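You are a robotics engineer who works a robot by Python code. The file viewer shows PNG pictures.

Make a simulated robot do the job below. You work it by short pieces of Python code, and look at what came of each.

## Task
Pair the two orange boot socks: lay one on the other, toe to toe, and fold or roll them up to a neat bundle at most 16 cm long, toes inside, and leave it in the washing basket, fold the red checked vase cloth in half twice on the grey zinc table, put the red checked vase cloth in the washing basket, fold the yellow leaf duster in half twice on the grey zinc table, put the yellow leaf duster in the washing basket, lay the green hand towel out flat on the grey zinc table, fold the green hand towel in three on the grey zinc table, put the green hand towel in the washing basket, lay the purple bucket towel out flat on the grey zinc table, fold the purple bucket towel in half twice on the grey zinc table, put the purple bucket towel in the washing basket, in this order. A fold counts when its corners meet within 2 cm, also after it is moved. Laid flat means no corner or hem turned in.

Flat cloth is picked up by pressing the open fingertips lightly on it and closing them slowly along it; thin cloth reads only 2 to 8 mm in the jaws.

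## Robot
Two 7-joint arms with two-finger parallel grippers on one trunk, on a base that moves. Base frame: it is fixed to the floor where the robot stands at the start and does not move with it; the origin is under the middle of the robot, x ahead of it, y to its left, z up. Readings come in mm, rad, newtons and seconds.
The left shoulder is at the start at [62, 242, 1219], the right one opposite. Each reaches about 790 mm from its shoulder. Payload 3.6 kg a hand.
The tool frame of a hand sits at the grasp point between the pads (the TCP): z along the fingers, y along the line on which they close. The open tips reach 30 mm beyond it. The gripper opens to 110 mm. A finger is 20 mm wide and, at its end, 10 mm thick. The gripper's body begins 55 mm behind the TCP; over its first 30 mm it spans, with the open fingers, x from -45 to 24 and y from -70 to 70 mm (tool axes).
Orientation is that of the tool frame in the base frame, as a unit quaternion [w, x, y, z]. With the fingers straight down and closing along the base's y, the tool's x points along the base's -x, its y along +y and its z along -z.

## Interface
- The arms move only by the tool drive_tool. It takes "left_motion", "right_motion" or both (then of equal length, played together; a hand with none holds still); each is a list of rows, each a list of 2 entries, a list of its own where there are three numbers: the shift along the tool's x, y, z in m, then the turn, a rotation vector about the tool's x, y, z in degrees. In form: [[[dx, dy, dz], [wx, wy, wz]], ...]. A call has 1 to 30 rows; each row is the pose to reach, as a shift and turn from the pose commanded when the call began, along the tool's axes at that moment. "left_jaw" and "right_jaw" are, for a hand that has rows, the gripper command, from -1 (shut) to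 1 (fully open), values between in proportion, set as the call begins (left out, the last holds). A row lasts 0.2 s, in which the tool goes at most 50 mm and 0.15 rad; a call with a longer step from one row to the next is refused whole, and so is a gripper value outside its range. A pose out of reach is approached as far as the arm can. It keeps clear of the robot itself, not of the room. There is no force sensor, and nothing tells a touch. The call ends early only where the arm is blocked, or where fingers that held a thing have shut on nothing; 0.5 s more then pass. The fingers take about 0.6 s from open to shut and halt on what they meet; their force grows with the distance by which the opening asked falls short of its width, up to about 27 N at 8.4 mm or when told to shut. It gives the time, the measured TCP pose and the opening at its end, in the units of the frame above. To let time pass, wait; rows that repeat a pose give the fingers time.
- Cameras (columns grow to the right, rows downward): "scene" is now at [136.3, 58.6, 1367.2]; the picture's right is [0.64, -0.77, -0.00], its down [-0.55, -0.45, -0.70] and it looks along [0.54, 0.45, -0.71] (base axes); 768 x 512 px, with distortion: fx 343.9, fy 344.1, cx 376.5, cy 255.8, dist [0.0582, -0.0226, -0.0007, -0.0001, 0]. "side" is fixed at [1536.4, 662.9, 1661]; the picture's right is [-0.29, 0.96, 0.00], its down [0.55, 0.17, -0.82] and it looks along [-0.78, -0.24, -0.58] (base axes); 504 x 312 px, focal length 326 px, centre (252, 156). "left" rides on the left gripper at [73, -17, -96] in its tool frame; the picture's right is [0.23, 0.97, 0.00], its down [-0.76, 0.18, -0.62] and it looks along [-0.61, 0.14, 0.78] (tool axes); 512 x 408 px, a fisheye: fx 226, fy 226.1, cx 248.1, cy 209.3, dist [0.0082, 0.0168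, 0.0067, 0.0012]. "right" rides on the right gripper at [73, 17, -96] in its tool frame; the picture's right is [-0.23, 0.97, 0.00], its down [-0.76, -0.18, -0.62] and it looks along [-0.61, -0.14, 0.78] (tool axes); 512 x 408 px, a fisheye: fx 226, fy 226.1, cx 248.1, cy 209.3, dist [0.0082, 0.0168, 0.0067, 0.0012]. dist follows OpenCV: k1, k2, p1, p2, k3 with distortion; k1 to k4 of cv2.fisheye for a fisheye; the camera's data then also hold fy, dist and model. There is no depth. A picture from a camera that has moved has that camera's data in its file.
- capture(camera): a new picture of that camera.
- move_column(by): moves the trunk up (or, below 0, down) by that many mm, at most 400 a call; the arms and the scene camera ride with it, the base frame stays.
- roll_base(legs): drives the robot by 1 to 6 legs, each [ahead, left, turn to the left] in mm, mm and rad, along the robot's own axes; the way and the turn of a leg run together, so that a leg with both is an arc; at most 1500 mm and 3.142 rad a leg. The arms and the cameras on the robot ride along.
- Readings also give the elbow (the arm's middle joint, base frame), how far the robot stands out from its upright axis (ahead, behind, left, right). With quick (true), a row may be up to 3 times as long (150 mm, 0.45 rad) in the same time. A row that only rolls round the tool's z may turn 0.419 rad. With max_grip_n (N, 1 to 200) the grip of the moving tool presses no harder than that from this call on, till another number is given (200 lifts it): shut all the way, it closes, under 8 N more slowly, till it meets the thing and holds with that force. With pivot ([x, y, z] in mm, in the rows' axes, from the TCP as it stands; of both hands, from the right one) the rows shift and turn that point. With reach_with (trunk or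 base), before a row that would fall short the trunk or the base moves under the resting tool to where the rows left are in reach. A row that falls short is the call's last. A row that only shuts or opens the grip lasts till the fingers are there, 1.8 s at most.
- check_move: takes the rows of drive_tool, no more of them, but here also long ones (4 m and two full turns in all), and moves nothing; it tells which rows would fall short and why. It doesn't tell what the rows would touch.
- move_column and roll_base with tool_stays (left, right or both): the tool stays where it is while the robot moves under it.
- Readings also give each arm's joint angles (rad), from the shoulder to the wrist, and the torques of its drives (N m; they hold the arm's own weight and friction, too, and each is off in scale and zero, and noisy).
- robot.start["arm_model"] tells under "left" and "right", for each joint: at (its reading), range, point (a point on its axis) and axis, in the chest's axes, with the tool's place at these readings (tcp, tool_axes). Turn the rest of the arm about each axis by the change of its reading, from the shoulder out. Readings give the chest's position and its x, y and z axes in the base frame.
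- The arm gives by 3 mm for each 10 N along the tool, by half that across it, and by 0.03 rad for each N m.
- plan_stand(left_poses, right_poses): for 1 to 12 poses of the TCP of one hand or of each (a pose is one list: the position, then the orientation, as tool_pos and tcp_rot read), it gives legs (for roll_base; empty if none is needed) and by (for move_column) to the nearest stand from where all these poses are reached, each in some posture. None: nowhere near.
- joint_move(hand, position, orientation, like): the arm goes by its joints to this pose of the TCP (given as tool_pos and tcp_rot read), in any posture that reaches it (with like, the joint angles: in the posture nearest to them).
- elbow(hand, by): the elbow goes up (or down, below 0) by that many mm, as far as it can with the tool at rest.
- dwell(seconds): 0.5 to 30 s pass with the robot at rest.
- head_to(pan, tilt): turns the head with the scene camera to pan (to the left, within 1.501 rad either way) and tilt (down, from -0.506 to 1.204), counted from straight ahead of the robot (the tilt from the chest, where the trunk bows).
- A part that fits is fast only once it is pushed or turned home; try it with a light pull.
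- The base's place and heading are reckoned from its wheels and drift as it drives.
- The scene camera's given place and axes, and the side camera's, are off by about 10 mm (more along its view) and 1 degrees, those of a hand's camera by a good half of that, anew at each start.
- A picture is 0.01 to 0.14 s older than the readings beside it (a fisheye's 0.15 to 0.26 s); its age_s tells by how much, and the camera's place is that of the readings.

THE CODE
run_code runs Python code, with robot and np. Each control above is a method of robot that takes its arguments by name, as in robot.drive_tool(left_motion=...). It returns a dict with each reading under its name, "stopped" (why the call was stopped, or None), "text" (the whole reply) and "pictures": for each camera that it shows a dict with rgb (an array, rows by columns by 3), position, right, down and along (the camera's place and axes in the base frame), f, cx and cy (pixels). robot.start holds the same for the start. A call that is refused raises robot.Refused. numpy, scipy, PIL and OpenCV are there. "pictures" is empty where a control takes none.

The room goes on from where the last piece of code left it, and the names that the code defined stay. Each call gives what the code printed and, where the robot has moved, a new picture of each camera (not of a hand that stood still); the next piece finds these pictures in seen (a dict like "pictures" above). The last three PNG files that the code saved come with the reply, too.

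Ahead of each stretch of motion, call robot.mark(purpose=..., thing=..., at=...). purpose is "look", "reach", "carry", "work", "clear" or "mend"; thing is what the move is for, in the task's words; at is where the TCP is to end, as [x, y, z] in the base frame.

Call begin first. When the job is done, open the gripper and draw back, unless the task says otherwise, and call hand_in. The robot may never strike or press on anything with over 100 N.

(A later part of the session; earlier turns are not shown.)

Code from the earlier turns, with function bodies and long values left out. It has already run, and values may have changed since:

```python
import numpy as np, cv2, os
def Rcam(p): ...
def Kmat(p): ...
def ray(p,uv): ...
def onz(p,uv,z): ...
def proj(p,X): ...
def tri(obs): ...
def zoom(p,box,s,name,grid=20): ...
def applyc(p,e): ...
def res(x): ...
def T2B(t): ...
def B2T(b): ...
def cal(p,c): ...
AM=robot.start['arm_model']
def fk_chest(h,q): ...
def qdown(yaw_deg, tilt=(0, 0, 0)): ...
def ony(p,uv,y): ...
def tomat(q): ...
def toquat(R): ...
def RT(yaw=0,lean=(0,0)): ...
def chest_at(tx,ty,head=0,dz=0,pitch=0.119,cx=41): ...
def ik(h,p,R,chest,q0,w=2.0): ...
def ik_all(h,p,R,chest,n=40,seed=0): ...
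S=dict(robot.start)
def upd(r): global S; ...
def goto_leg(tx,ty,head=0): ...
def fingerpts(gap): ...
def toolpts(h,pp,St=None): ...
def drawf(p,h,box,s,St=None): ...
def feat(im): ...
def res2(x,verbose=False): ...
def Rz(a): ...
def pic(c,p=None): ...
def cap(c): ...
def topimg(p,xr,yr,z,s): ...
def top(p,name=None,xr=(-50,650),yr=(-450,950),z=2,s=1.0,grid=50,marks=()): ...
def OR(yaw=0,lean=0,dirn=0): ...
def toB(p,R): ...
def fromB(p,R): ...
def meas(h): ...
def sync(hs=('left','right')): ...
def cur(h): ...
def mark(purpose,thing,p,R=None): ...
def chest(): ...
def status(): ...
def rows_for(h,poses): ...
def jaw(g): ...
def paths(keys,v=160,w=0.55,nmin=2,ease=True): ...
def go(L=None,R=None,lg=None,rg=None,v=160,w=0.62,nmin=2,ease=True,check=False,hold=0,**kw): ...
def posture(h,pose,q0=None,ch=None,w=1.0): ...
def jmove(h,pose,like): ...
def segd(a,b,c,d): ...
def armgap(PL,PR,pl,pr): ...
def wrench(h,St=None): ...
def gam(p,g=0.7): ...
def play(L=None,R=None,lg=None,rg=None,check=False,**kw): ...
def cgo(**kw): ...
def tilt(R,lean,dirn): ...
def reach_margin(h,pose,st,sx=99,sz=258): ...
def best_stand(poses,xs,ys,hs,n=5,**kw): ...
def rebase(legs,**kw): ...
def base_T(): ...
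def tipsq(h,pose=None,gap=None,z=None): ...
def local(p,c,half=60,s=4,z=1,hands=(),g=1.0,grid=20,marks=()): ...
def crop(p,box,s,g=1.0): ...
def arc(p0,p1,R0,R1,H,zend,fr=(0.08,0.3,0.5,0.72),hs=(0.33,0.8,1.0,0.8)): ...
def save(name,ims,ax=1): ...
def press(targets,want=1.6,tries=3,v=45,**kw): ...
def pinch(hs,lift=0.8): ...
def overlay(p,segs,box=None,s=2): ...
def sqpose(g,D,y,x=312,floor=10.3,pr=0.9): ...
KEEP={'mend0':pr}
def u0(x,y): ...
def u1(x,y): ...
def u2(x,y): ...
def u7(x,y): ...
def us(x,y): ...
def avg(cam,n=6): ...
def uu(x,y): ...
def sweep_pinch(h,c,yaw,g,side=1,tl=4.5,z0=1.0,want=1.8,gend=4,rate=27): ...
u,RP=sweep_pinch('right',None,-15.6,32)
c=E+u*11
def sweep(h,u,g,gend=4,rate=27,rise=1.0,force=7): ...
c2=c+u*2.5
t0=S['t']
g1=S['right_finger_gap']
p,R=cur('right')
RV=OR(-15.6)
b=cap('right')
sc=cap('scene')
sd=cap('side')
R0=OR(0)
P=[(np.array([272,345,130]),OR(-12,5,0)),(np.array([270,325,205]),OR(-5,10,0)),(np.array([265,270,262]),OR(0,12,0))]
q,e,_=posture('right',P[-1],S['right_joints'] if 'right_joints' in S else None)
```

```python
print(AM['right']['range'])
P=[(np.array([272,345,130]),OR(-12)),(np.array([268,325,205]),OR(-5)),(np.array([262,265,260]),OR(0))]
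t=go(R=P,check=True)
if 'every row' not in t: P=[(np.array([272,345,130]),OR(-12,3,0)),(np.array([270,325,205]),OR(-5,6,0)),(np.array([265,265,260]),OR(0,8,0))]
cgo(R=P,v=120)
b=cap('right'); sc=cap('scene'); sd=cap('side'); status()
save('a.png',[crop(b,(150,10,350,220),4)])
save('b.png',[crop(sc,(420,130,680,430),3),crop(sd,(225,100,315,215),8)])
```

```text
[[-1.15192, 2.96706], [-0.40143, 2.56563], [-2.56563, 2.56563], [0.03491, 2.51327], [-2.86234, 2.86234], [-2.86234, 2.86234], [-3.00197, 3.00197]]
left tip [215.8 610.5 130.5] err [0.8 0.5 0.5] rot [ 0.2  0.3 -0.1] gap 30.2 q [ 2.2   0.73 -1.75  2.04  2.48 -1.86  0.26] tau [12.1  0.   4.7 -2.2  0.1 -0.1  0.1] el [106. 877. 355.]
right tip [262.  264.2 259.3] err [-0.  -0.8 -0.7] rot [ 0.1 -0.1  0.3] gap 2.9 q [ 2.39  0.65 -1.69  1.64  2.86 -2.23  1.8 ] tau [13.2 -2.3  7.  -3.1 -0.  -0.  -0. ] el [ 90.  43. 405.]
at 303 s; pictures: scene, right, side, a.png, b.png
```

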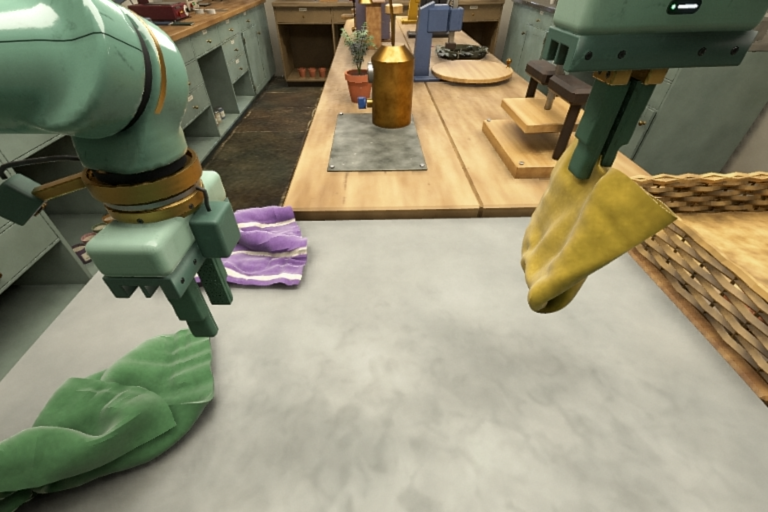

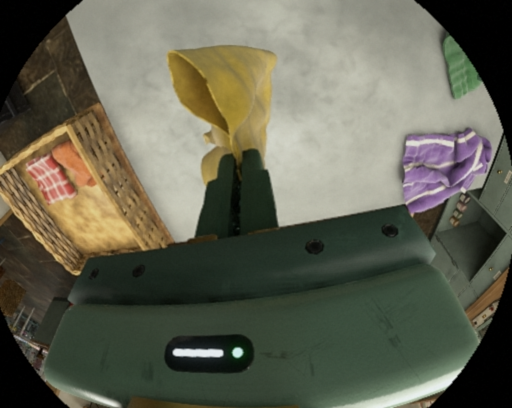

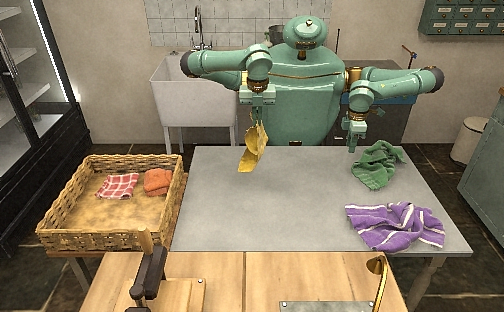

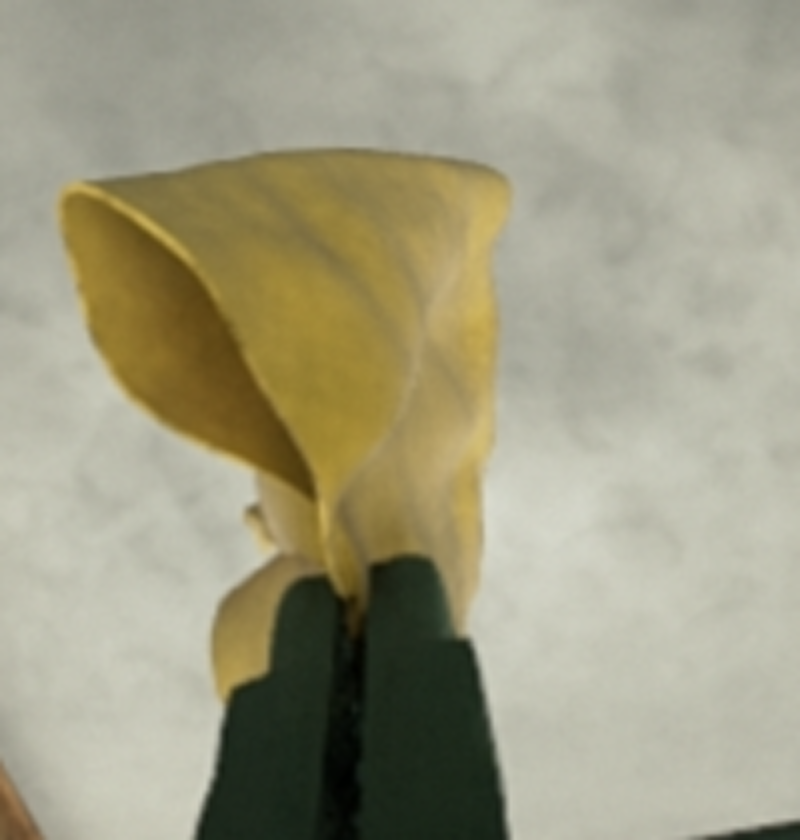

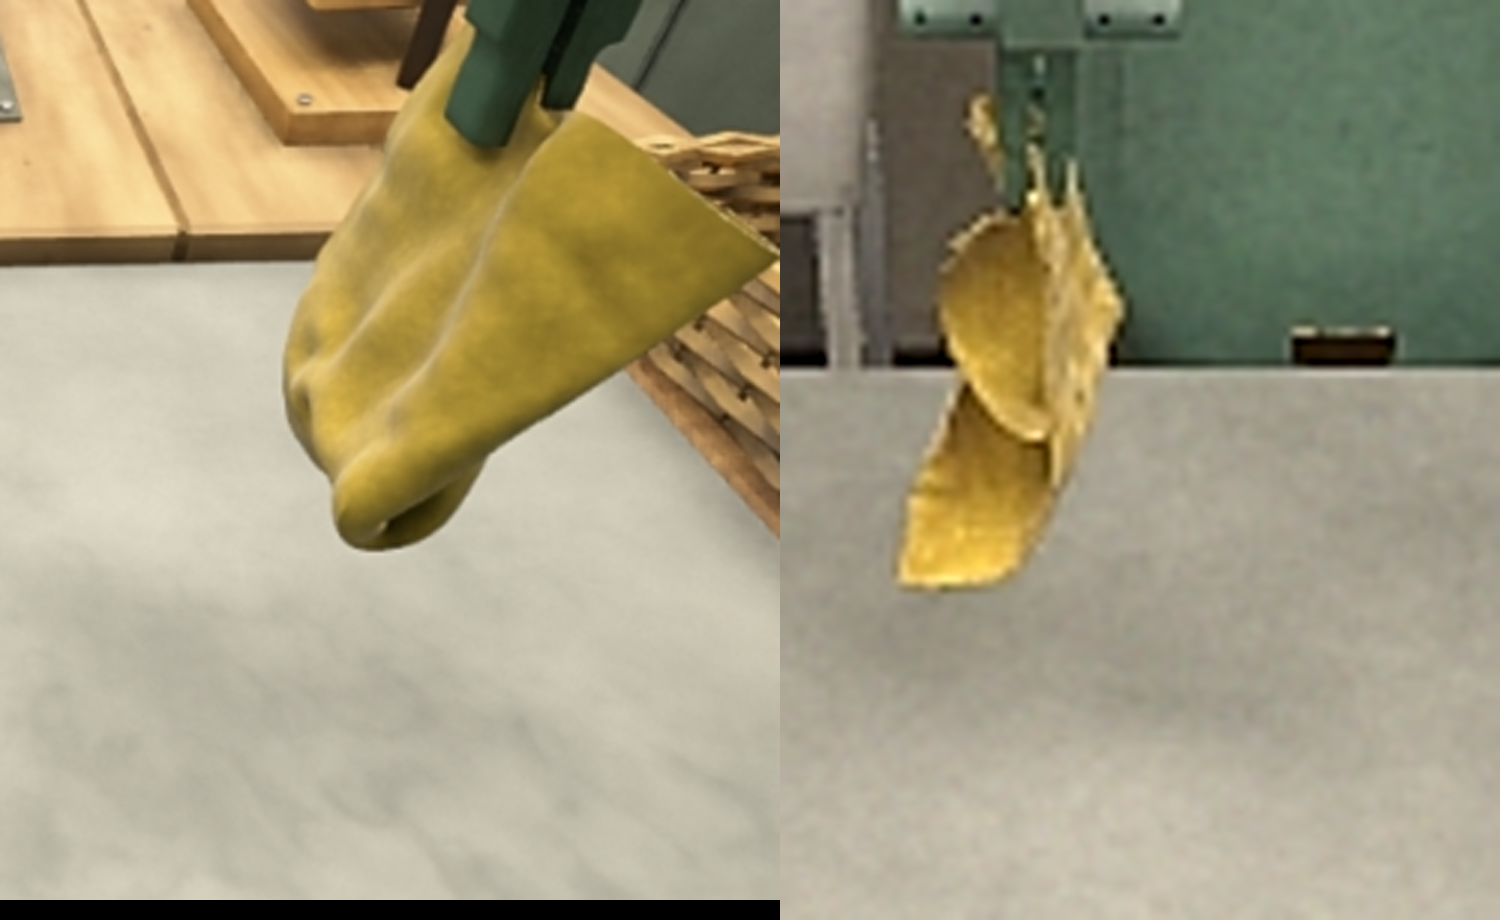

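```python
def onx(p,uv,x):
    o=np.array(p['position']); d=onz(p,[uv],0)[0]-o; return o+d*(x-o[0])/d[0]
for nm,uv in (('low far corner',(240,173)),('low far 2',(253,172.5)),('droop',(257,155)),('droop top',(246,132)),('outer corner',(257,122))):
    print(nm,[onx(sd,uv,x).round(0) for x in (260,290,320)])
save('a.png',[crop(avg('side',6),(225,100,285,185),14)])
print(tri([(b,(168,54)),(sc,(678,216))]),tri([(b,(277,55)),(sc,(533,300))]))
```

```text
low far corner [array([260., 208.,  47.]), array([290., 209.,  71.]), array([320., 211.,  95.])]
low far 2 [array([260., 256.,  49.]), array([290., 256.,  73.]), array([320., 256.,  97.])]
droop [array([260., 270., 129.]), array([290., 269., 150.]), array([320., 269., 171.])]
droop top [array([260., 232., 224.]), array([290., 233., 242.]), array([320., 233., 261.])]
outer corner [array([260., 269., 263.]), array([290., 268., 280.]), array([320., 268., 297.])]
(array([184.51111712, 242.28887313, 264.79569731]), [1.325535910676832, 1.3255359106768512]) (array([201.26130299, 305.95379653, 164.9734445 ]), [3.067475287693378, 3.0674752876933096])
at 305 s; pictures: a.png
```

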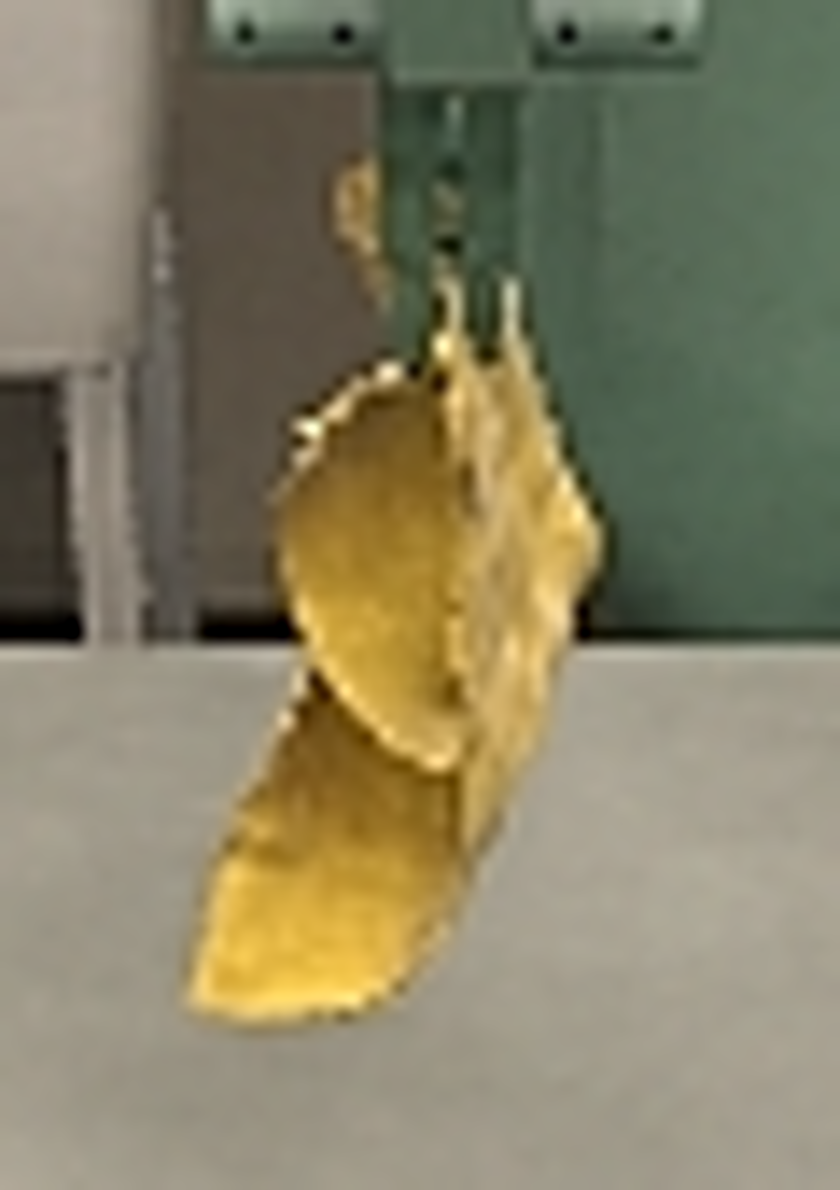

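```python
P=[(np.array([262,283,218]),R0),(np.array([262,322,172]),R0),(np.array([262,362,130]),R0),(np.array([262,380,104]),R0)]
cgo(R=P,v=[120,100,100,80])
b=avg('right',2); sc=avg('scene',2); sd=avg('side',4); status()
save('a.png',[local(b,(255,330),110,4,2,hands=('right',)),local(sc,(255,330),110,4,2)])
save('b.png',[crop(sc,(380,230,560,430),4),crop(sd,(235,130,325,215),9)])
```

```text
left tip [215.5 610.5 130.7] err [0.5 0.5 0.7] rot [ 0.2  0.3 -0.1] gap 30.2 q [ 2.2   0.73 -1.75  2.04  2.48 -1.86  0.26] tau [11.4  0.   4.2 -2.3 -0.   0.   0. ] el [106. 877. 355.]
right tip [262.1 379.8 104.2] err [ 0.1 -0.2  0.2] rot [ 0.1 -0.   0.1] gap 2.9 q [ 2.03  0.41 -1.66  1.74  2.39 -1.87  1.9 ] tau [14.1  0.5  7.8 -1.2 -0.2  0.1 -0. ] el [158. 109. 327.]
at 307 s; pictures: scene, right, side, a.png, b.png
```

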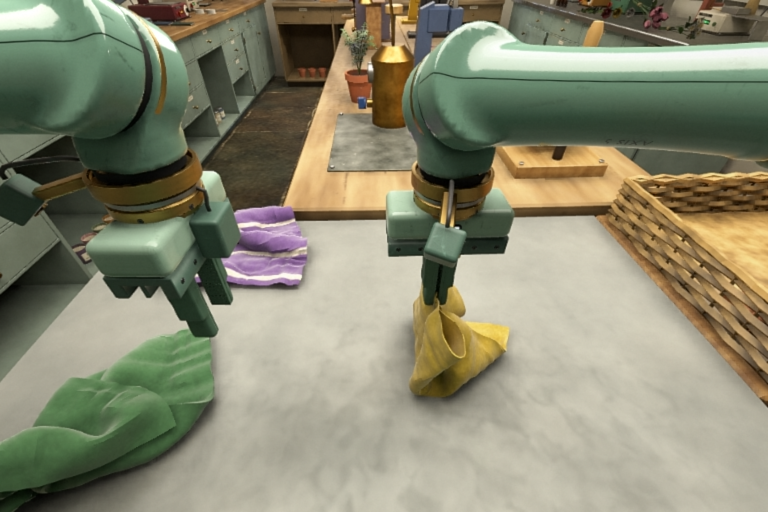

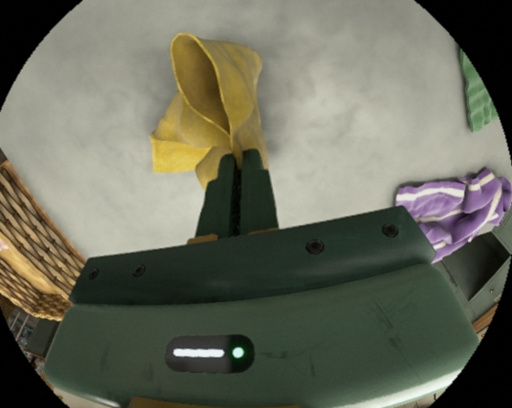

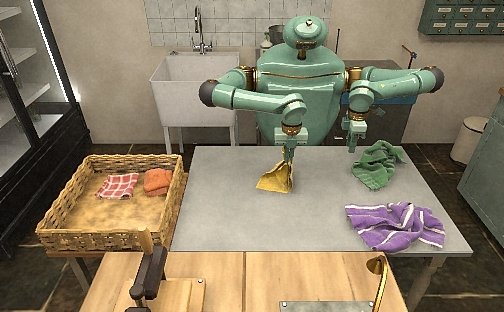

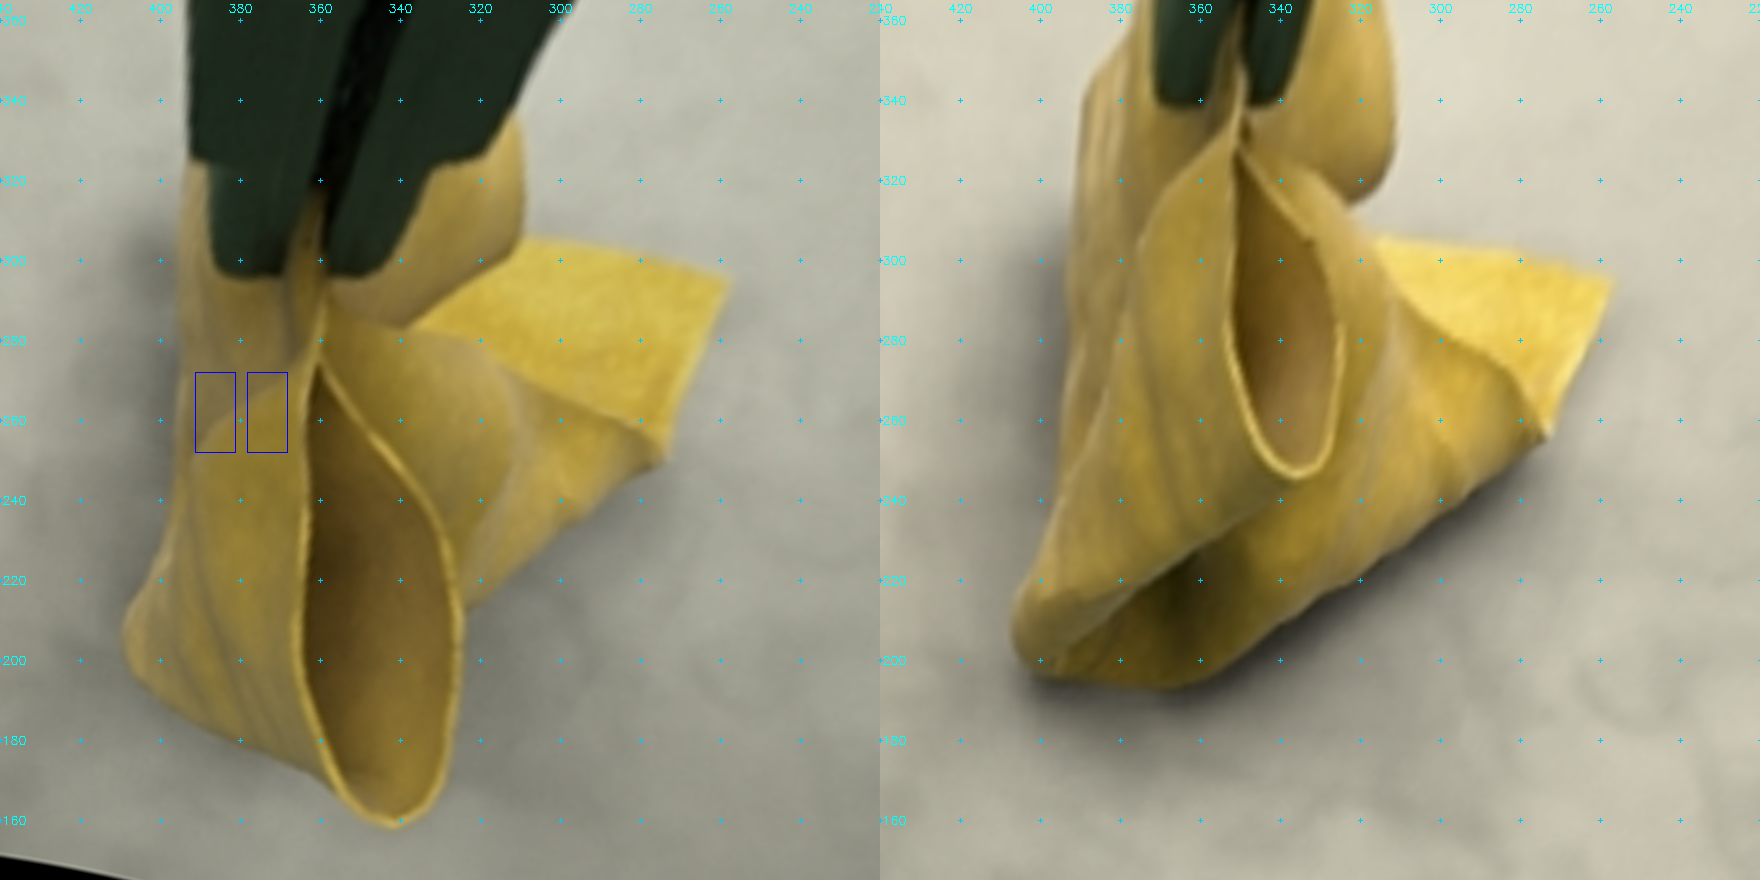

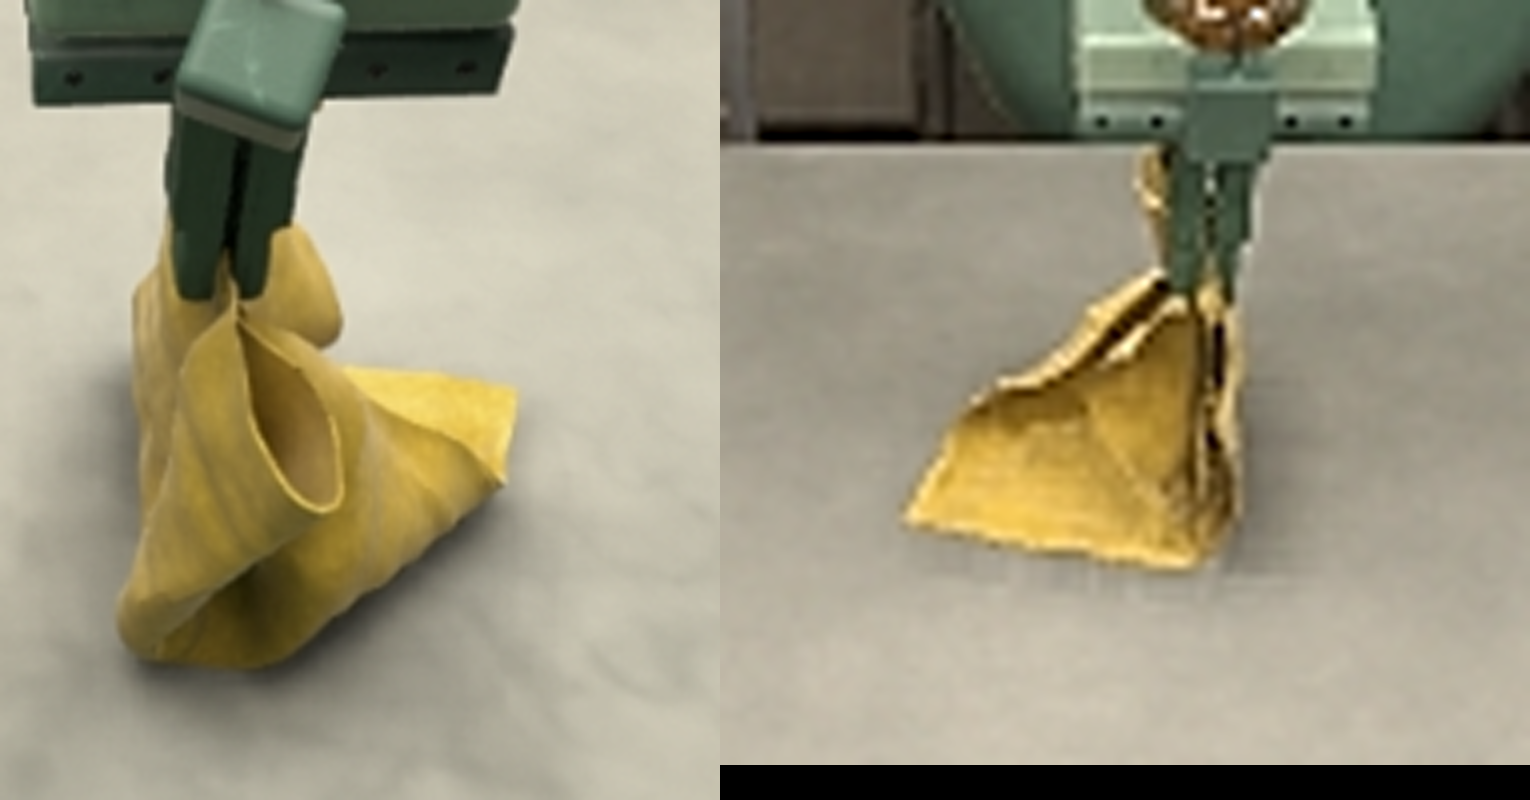

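```python
P=[(np.array([258,355,101]),R0),(np.array([252,325,86]),R0)]
cgo(R=P,v=[60,60])
b=avg('right',2); sc=avg('scene',2); sd=avg('side',4); a=avg('left',2); status()
save('a.png',[local(b,(255,330),110,4,2,hands=('right',)),local(sc,(255,330),110,4,2)])
save('b.png',[crop(sc,(380,230,560,430),4),crop(sd,(235,130,325,215),9)])
```

```text
left tip [215.5 610.6 130.7] err [0.5 0.6 0.7] rot [ 0.2  0.3 -0.1] gap 30.2 q [ 2.2   0.73 -1.75  2.04  2.48 -1.86  0.26] tau [11.7 -1.1  4.5 -2.   0.   0.   0.1] el [106. 877. 355.]
right tip [252.2 324.8  86.1] err [ 0.2 -0.2  0.1] rot [ 0.1 -0.   0. ] gap 2.9 q [ 2.    0.59 -1.68  1.88  2.33 -1.85  1.85] tau [13.5 -0.7  7.6 -1.8 -0.2 -0.  -0.1] el [138.  59. 314.]
at 309 s; pictures: scene, right, side, a.png, b.png
```

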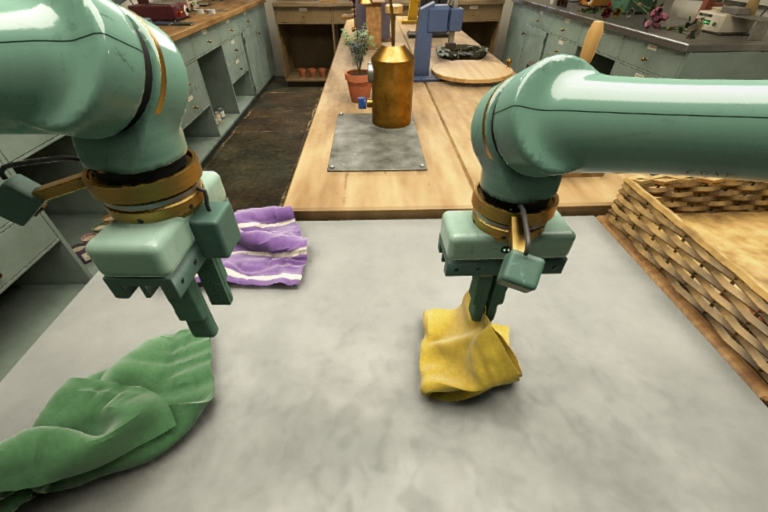

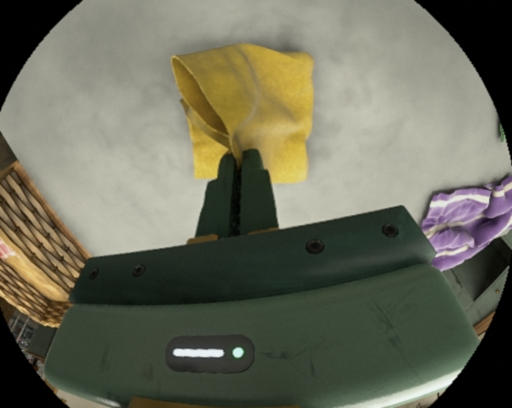

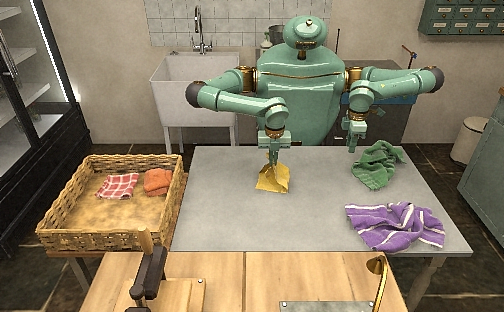

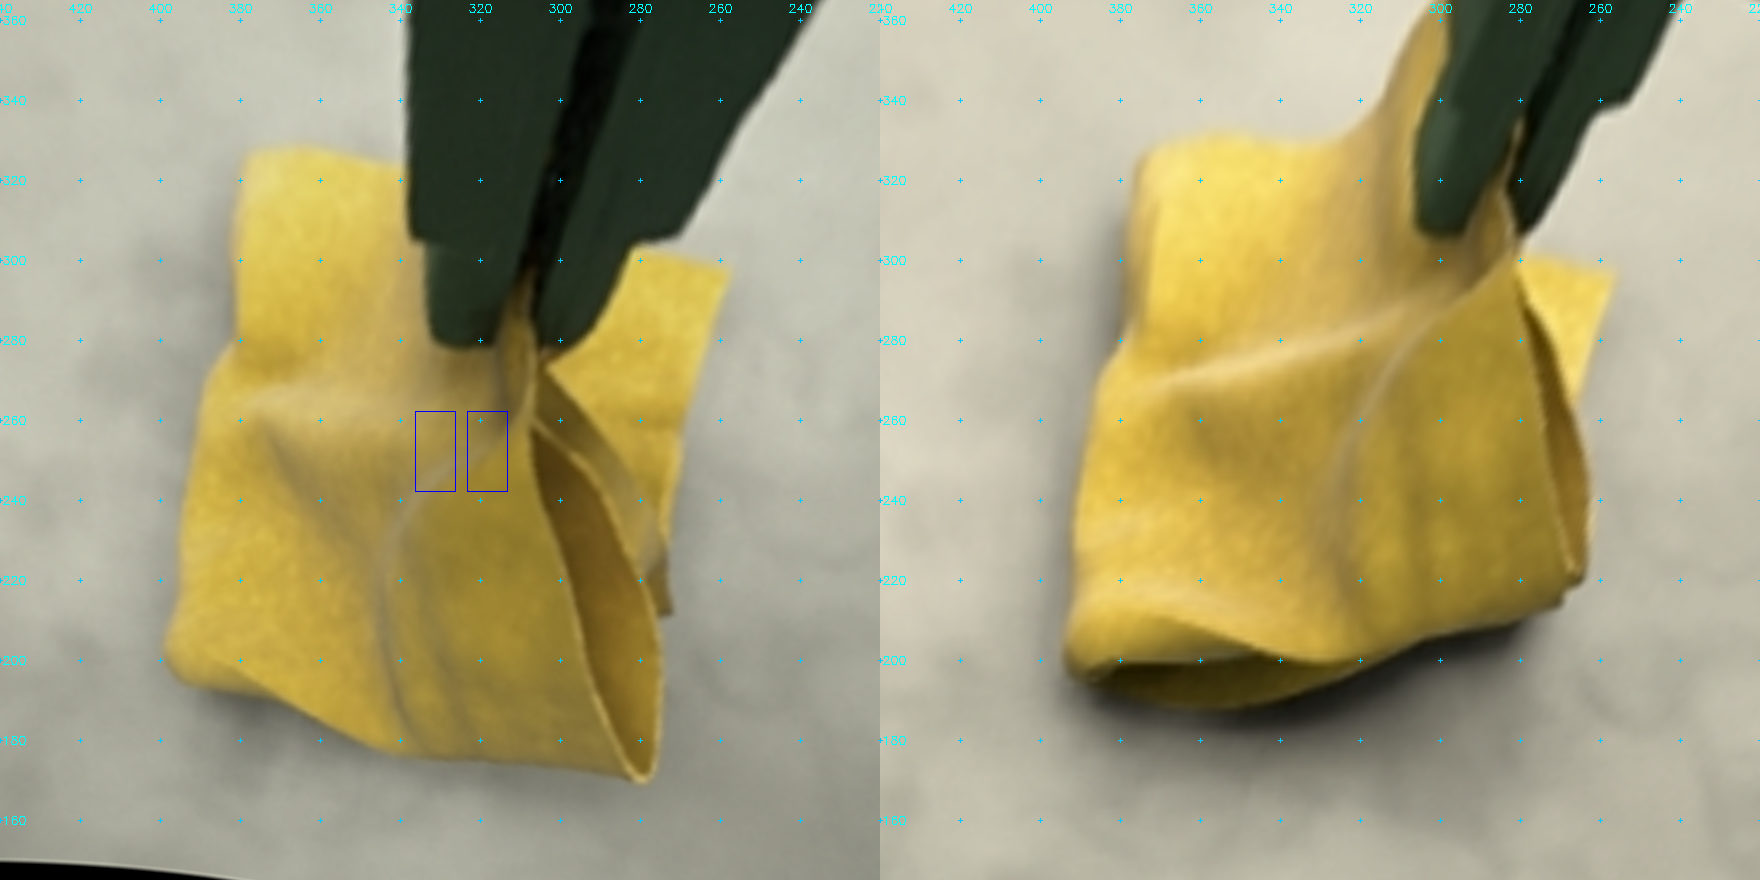

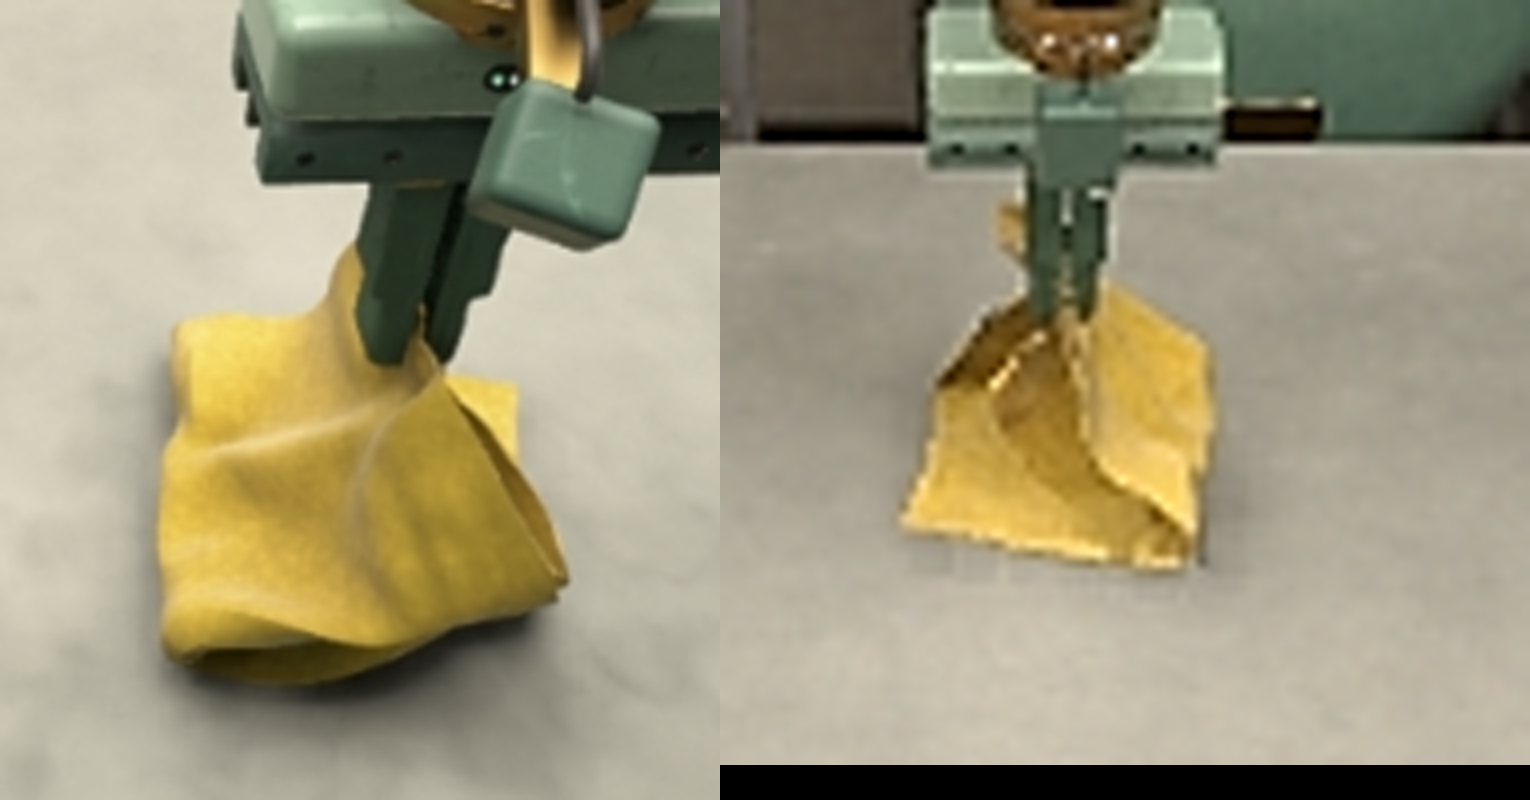

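```python
b=avg('right',6); sd=avg('side',8)
def enh(im,lo=1,hi=99):
    g=im.astype(float).mean(2); a,b_=np.percentile(g,[lo,hi]); return np.clip((im.astype(float)-a*0.8)/(b_-a*0.8)*235,0,255).astype(np.uint8)
save('a.png',[enh(crop(b,(165,45,265,190),7)),enh(crop(sd,(250,150,295,198),20))])
save('b.png',[enh(crop(KEEP.get('x',b),(165,45,265,190),7))] if False else [enh(crop(avg('scene',4),(455,290,530,400),9))])
```

```text
at 309 s; pictures: a.png, b.png
```

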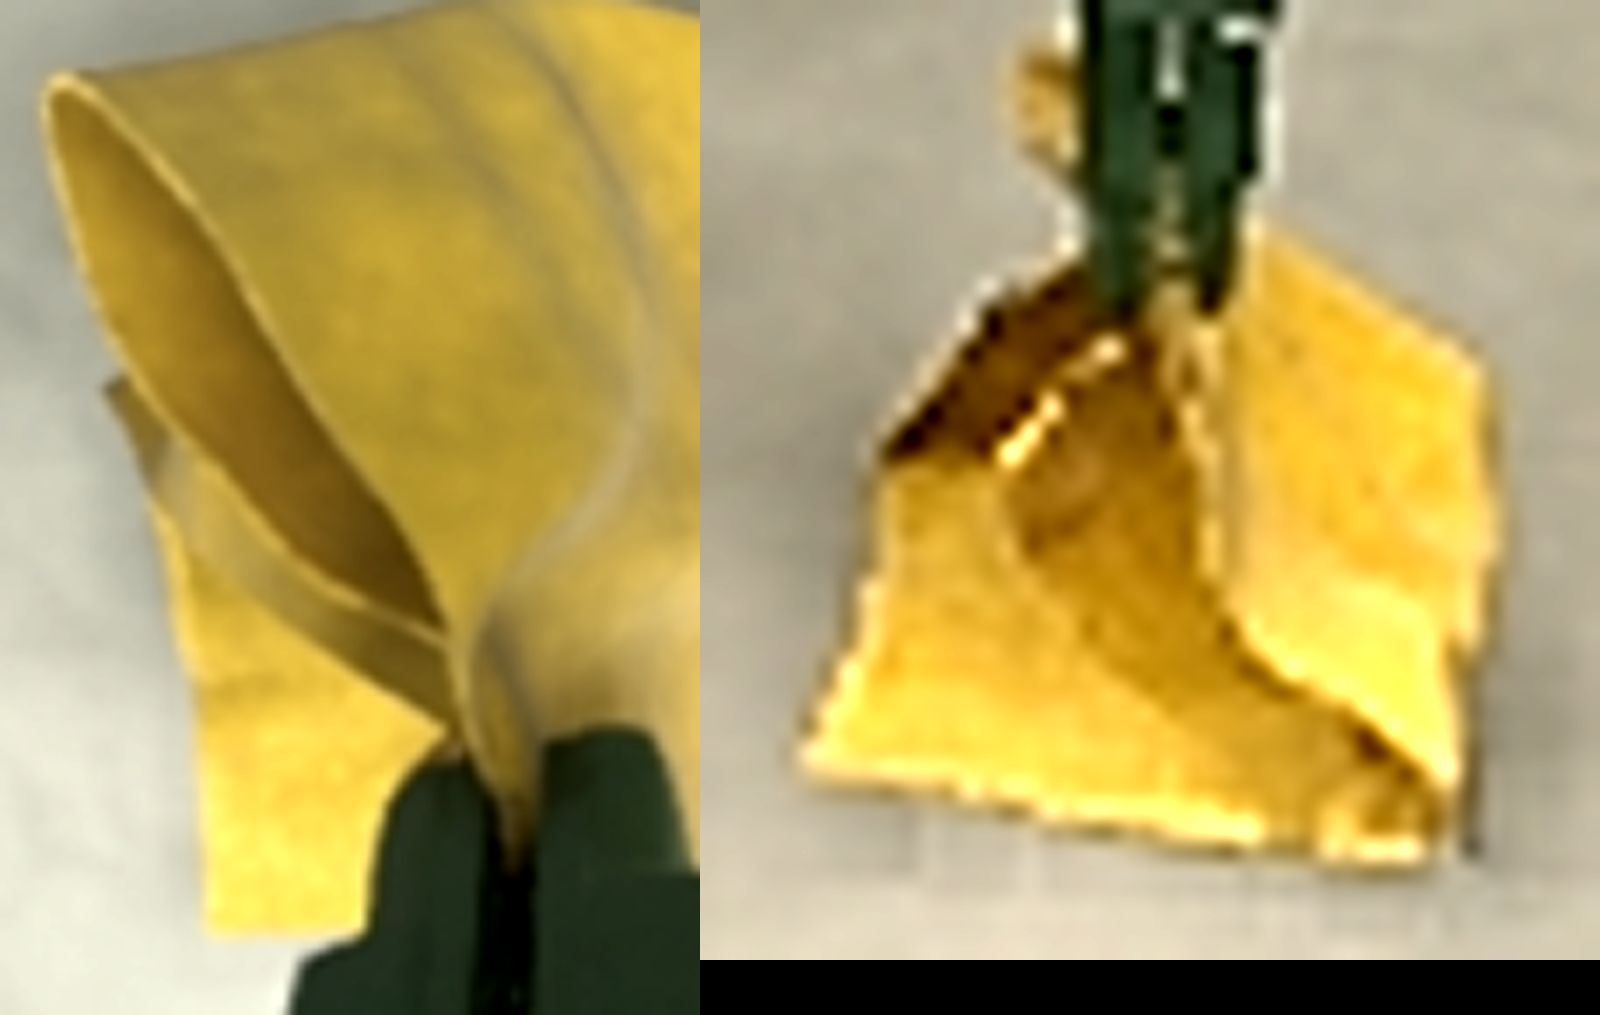

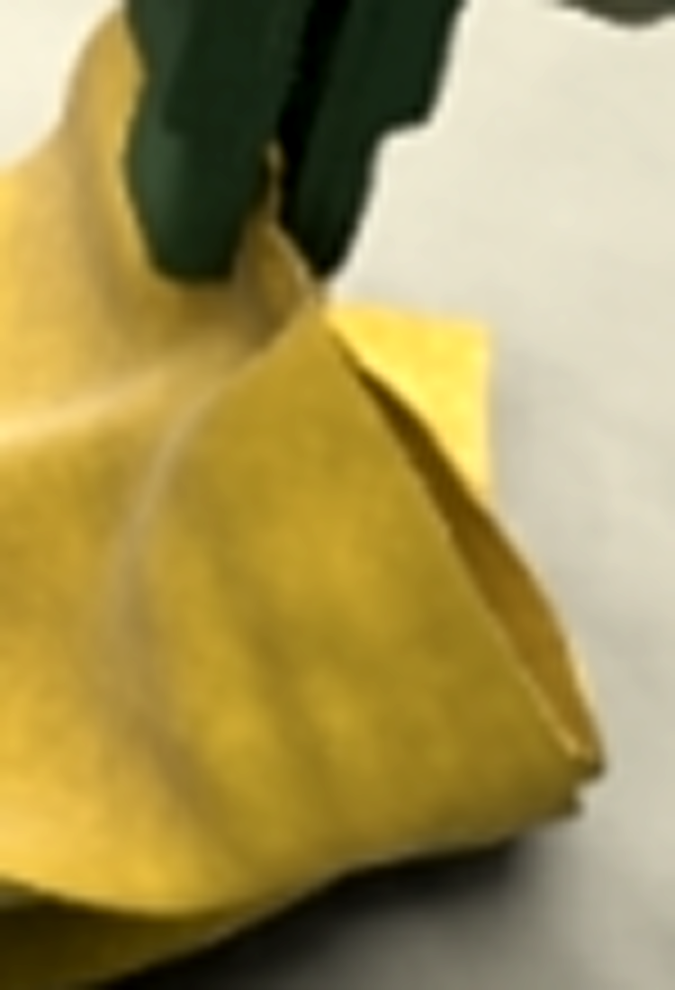

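```python
RL_=OR(-10,6,80)
mark('work','yellow leaf duster',[258,289,9],RL_)
P=[(np.array([252,305,62]),OR(-5,3,80)),(np.array([254,291,30]),OR(-9,6,80)),(np.array([258,289,10]),RL_)]
cgo(R=P,v=[60,60,45])
b=avg('right',2); sc=avg('scene',2); sd=avg('side',4); status()
save('a.png',[local(b,(255,320),110,4,2,hands=('right',)),local(sc,(255,320),110,4,2)])
save('b.png',[crop(sc,(380,260,560,430),4),crop(sd,(235,140,325,215),9)])
```

```text
left tip [215.6 610.5 130.7] err [0.6 0.5 0.7] rot [ 0.2  0.3 -0.1] gap 30.2 q [ 2.2   0.73 -1.75  2.04  2.48 -1.86  0.26] tau [11.6 -0.5  4.2 -2.4 -0.   0.   0.1] el [106. 877. 355.]
right tip [258.4 289.1  10.1] err [0.4 0.1 0.1] rot [ 0.2 -0.1  0.2] gap 2.9 q [ 1.79  0.76 -1.67  1.93  2.06 -1.64  1.83] tau [13.4  0.3  7.6 -0.1 -0.2  0.1 -0.1] el [113.  14. 257.]
at 312 s; pictures: scene, right, side, a.png, b.png
```

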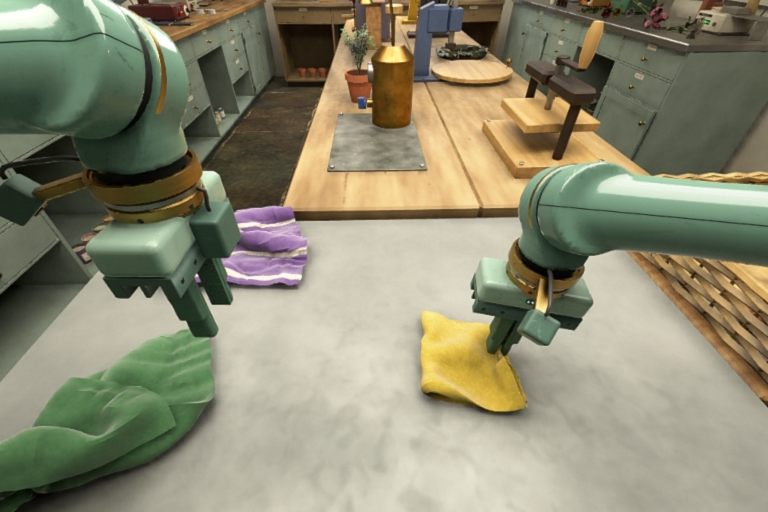

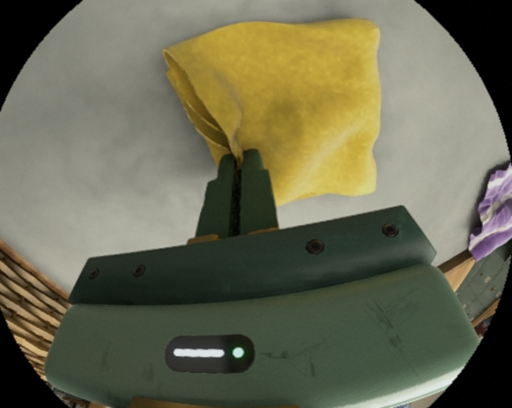

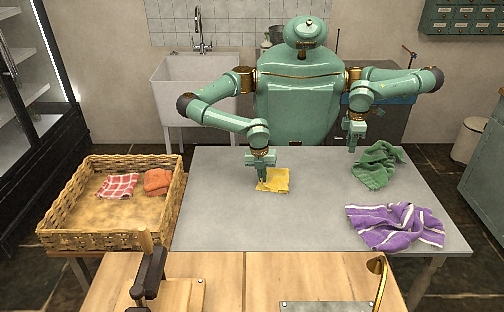

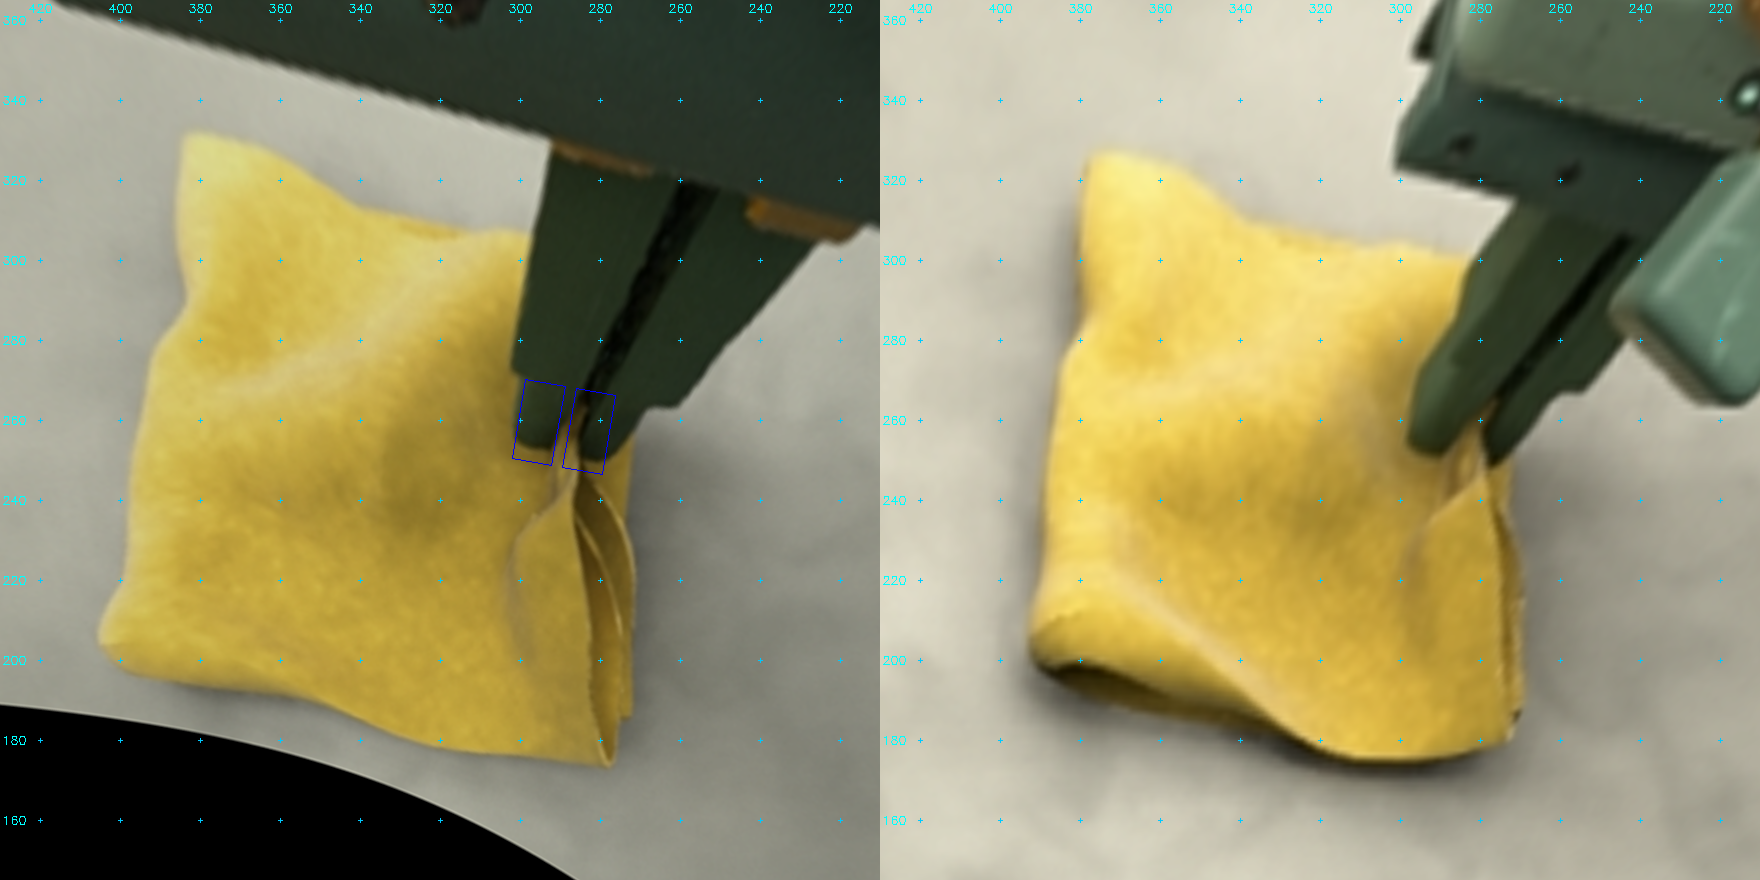

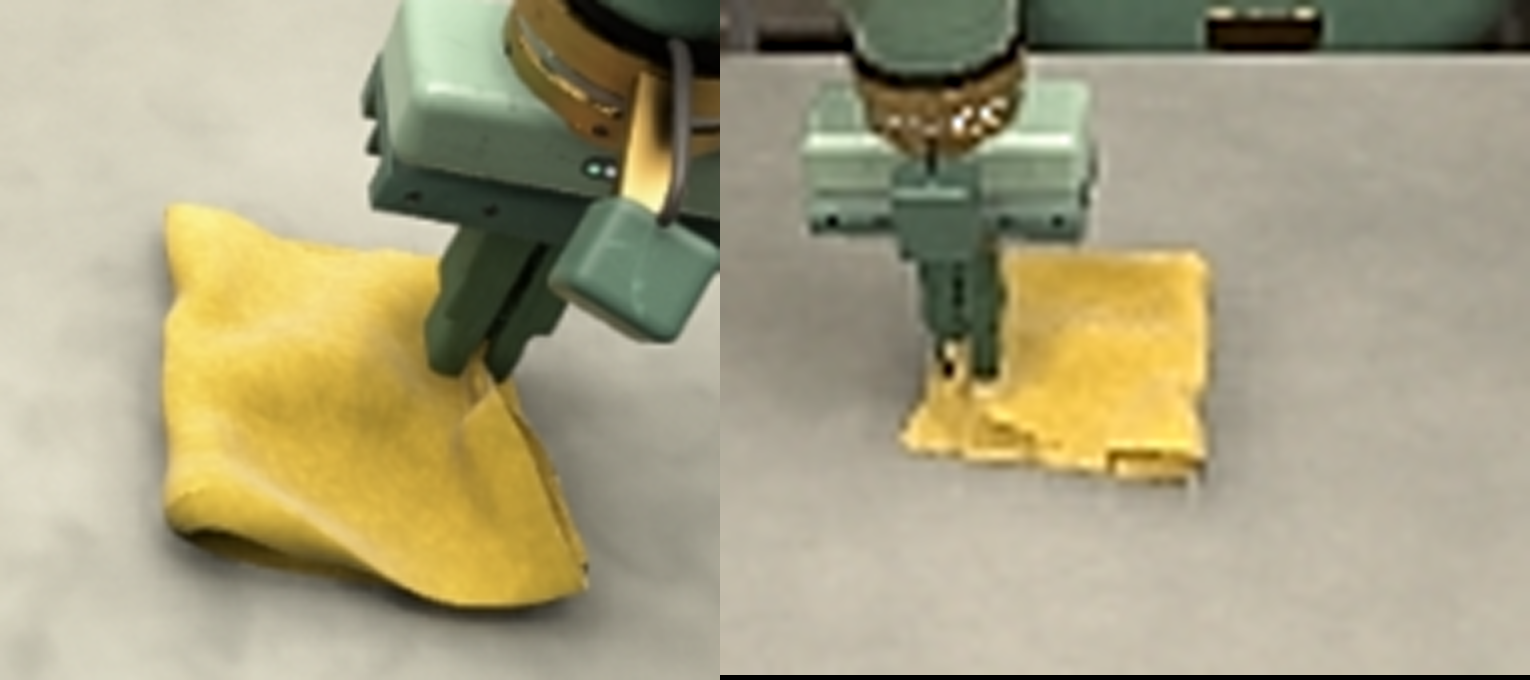

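```python
p0,R0=cur('right'); u=np.array([np.cos(np.radians(80)),np.sin(np.radians(80)),0])
play(R=[(p0-u*10,R0),(p0-u*17+[0,0,1],R0)],rg=38,max_grip_n=200)
mark('clear','yellow leaf duster',[270,250,65],OR(-10))
cgo(R=[(p0-u*20+[0,0,30],R0),(np.array([275,245,66]),OR(-10,3,80))],v=[80,120])
b=avg('right',3); sc=avg('scene',3); sd=avg('side',6); status()
save('a.png',[local(b,(255,320),100,4.5,3),local(sc,(255,320),100,4.5,3)])
save('b.png',[enh(crop(b,(200,30,330,190),6)),enh(crop(sd,(245,160,300,205),18))])
```

```text
left tip [215.5 610.4 130.8] err [0.5 0.4 0.8] rot [ 0.2  0.3 -0.1] gap 30.2 q [ 2.2   0.73 -1.75  2.04  2.48 -1.86  0.26] tau [11.7 -0.6  4.2 -2.2 -0.   0.   0.1] el [106. 877. 355.]
right tip [274.9 244.6  66.8] err [-0.1 -0.4  0.8] rot [ 0.4 -0.2  0.2] gap 38.0 q [ 1.93  0.82 -1.67  1.87  2.26 -1.8   1.77] tau [13.6 -1.3  7.3 -0.5 -0.2  0.1  0. ] el [100.  -1. 290.]
at 318 s; pictures: scene, right, side, a.png, b.png
```

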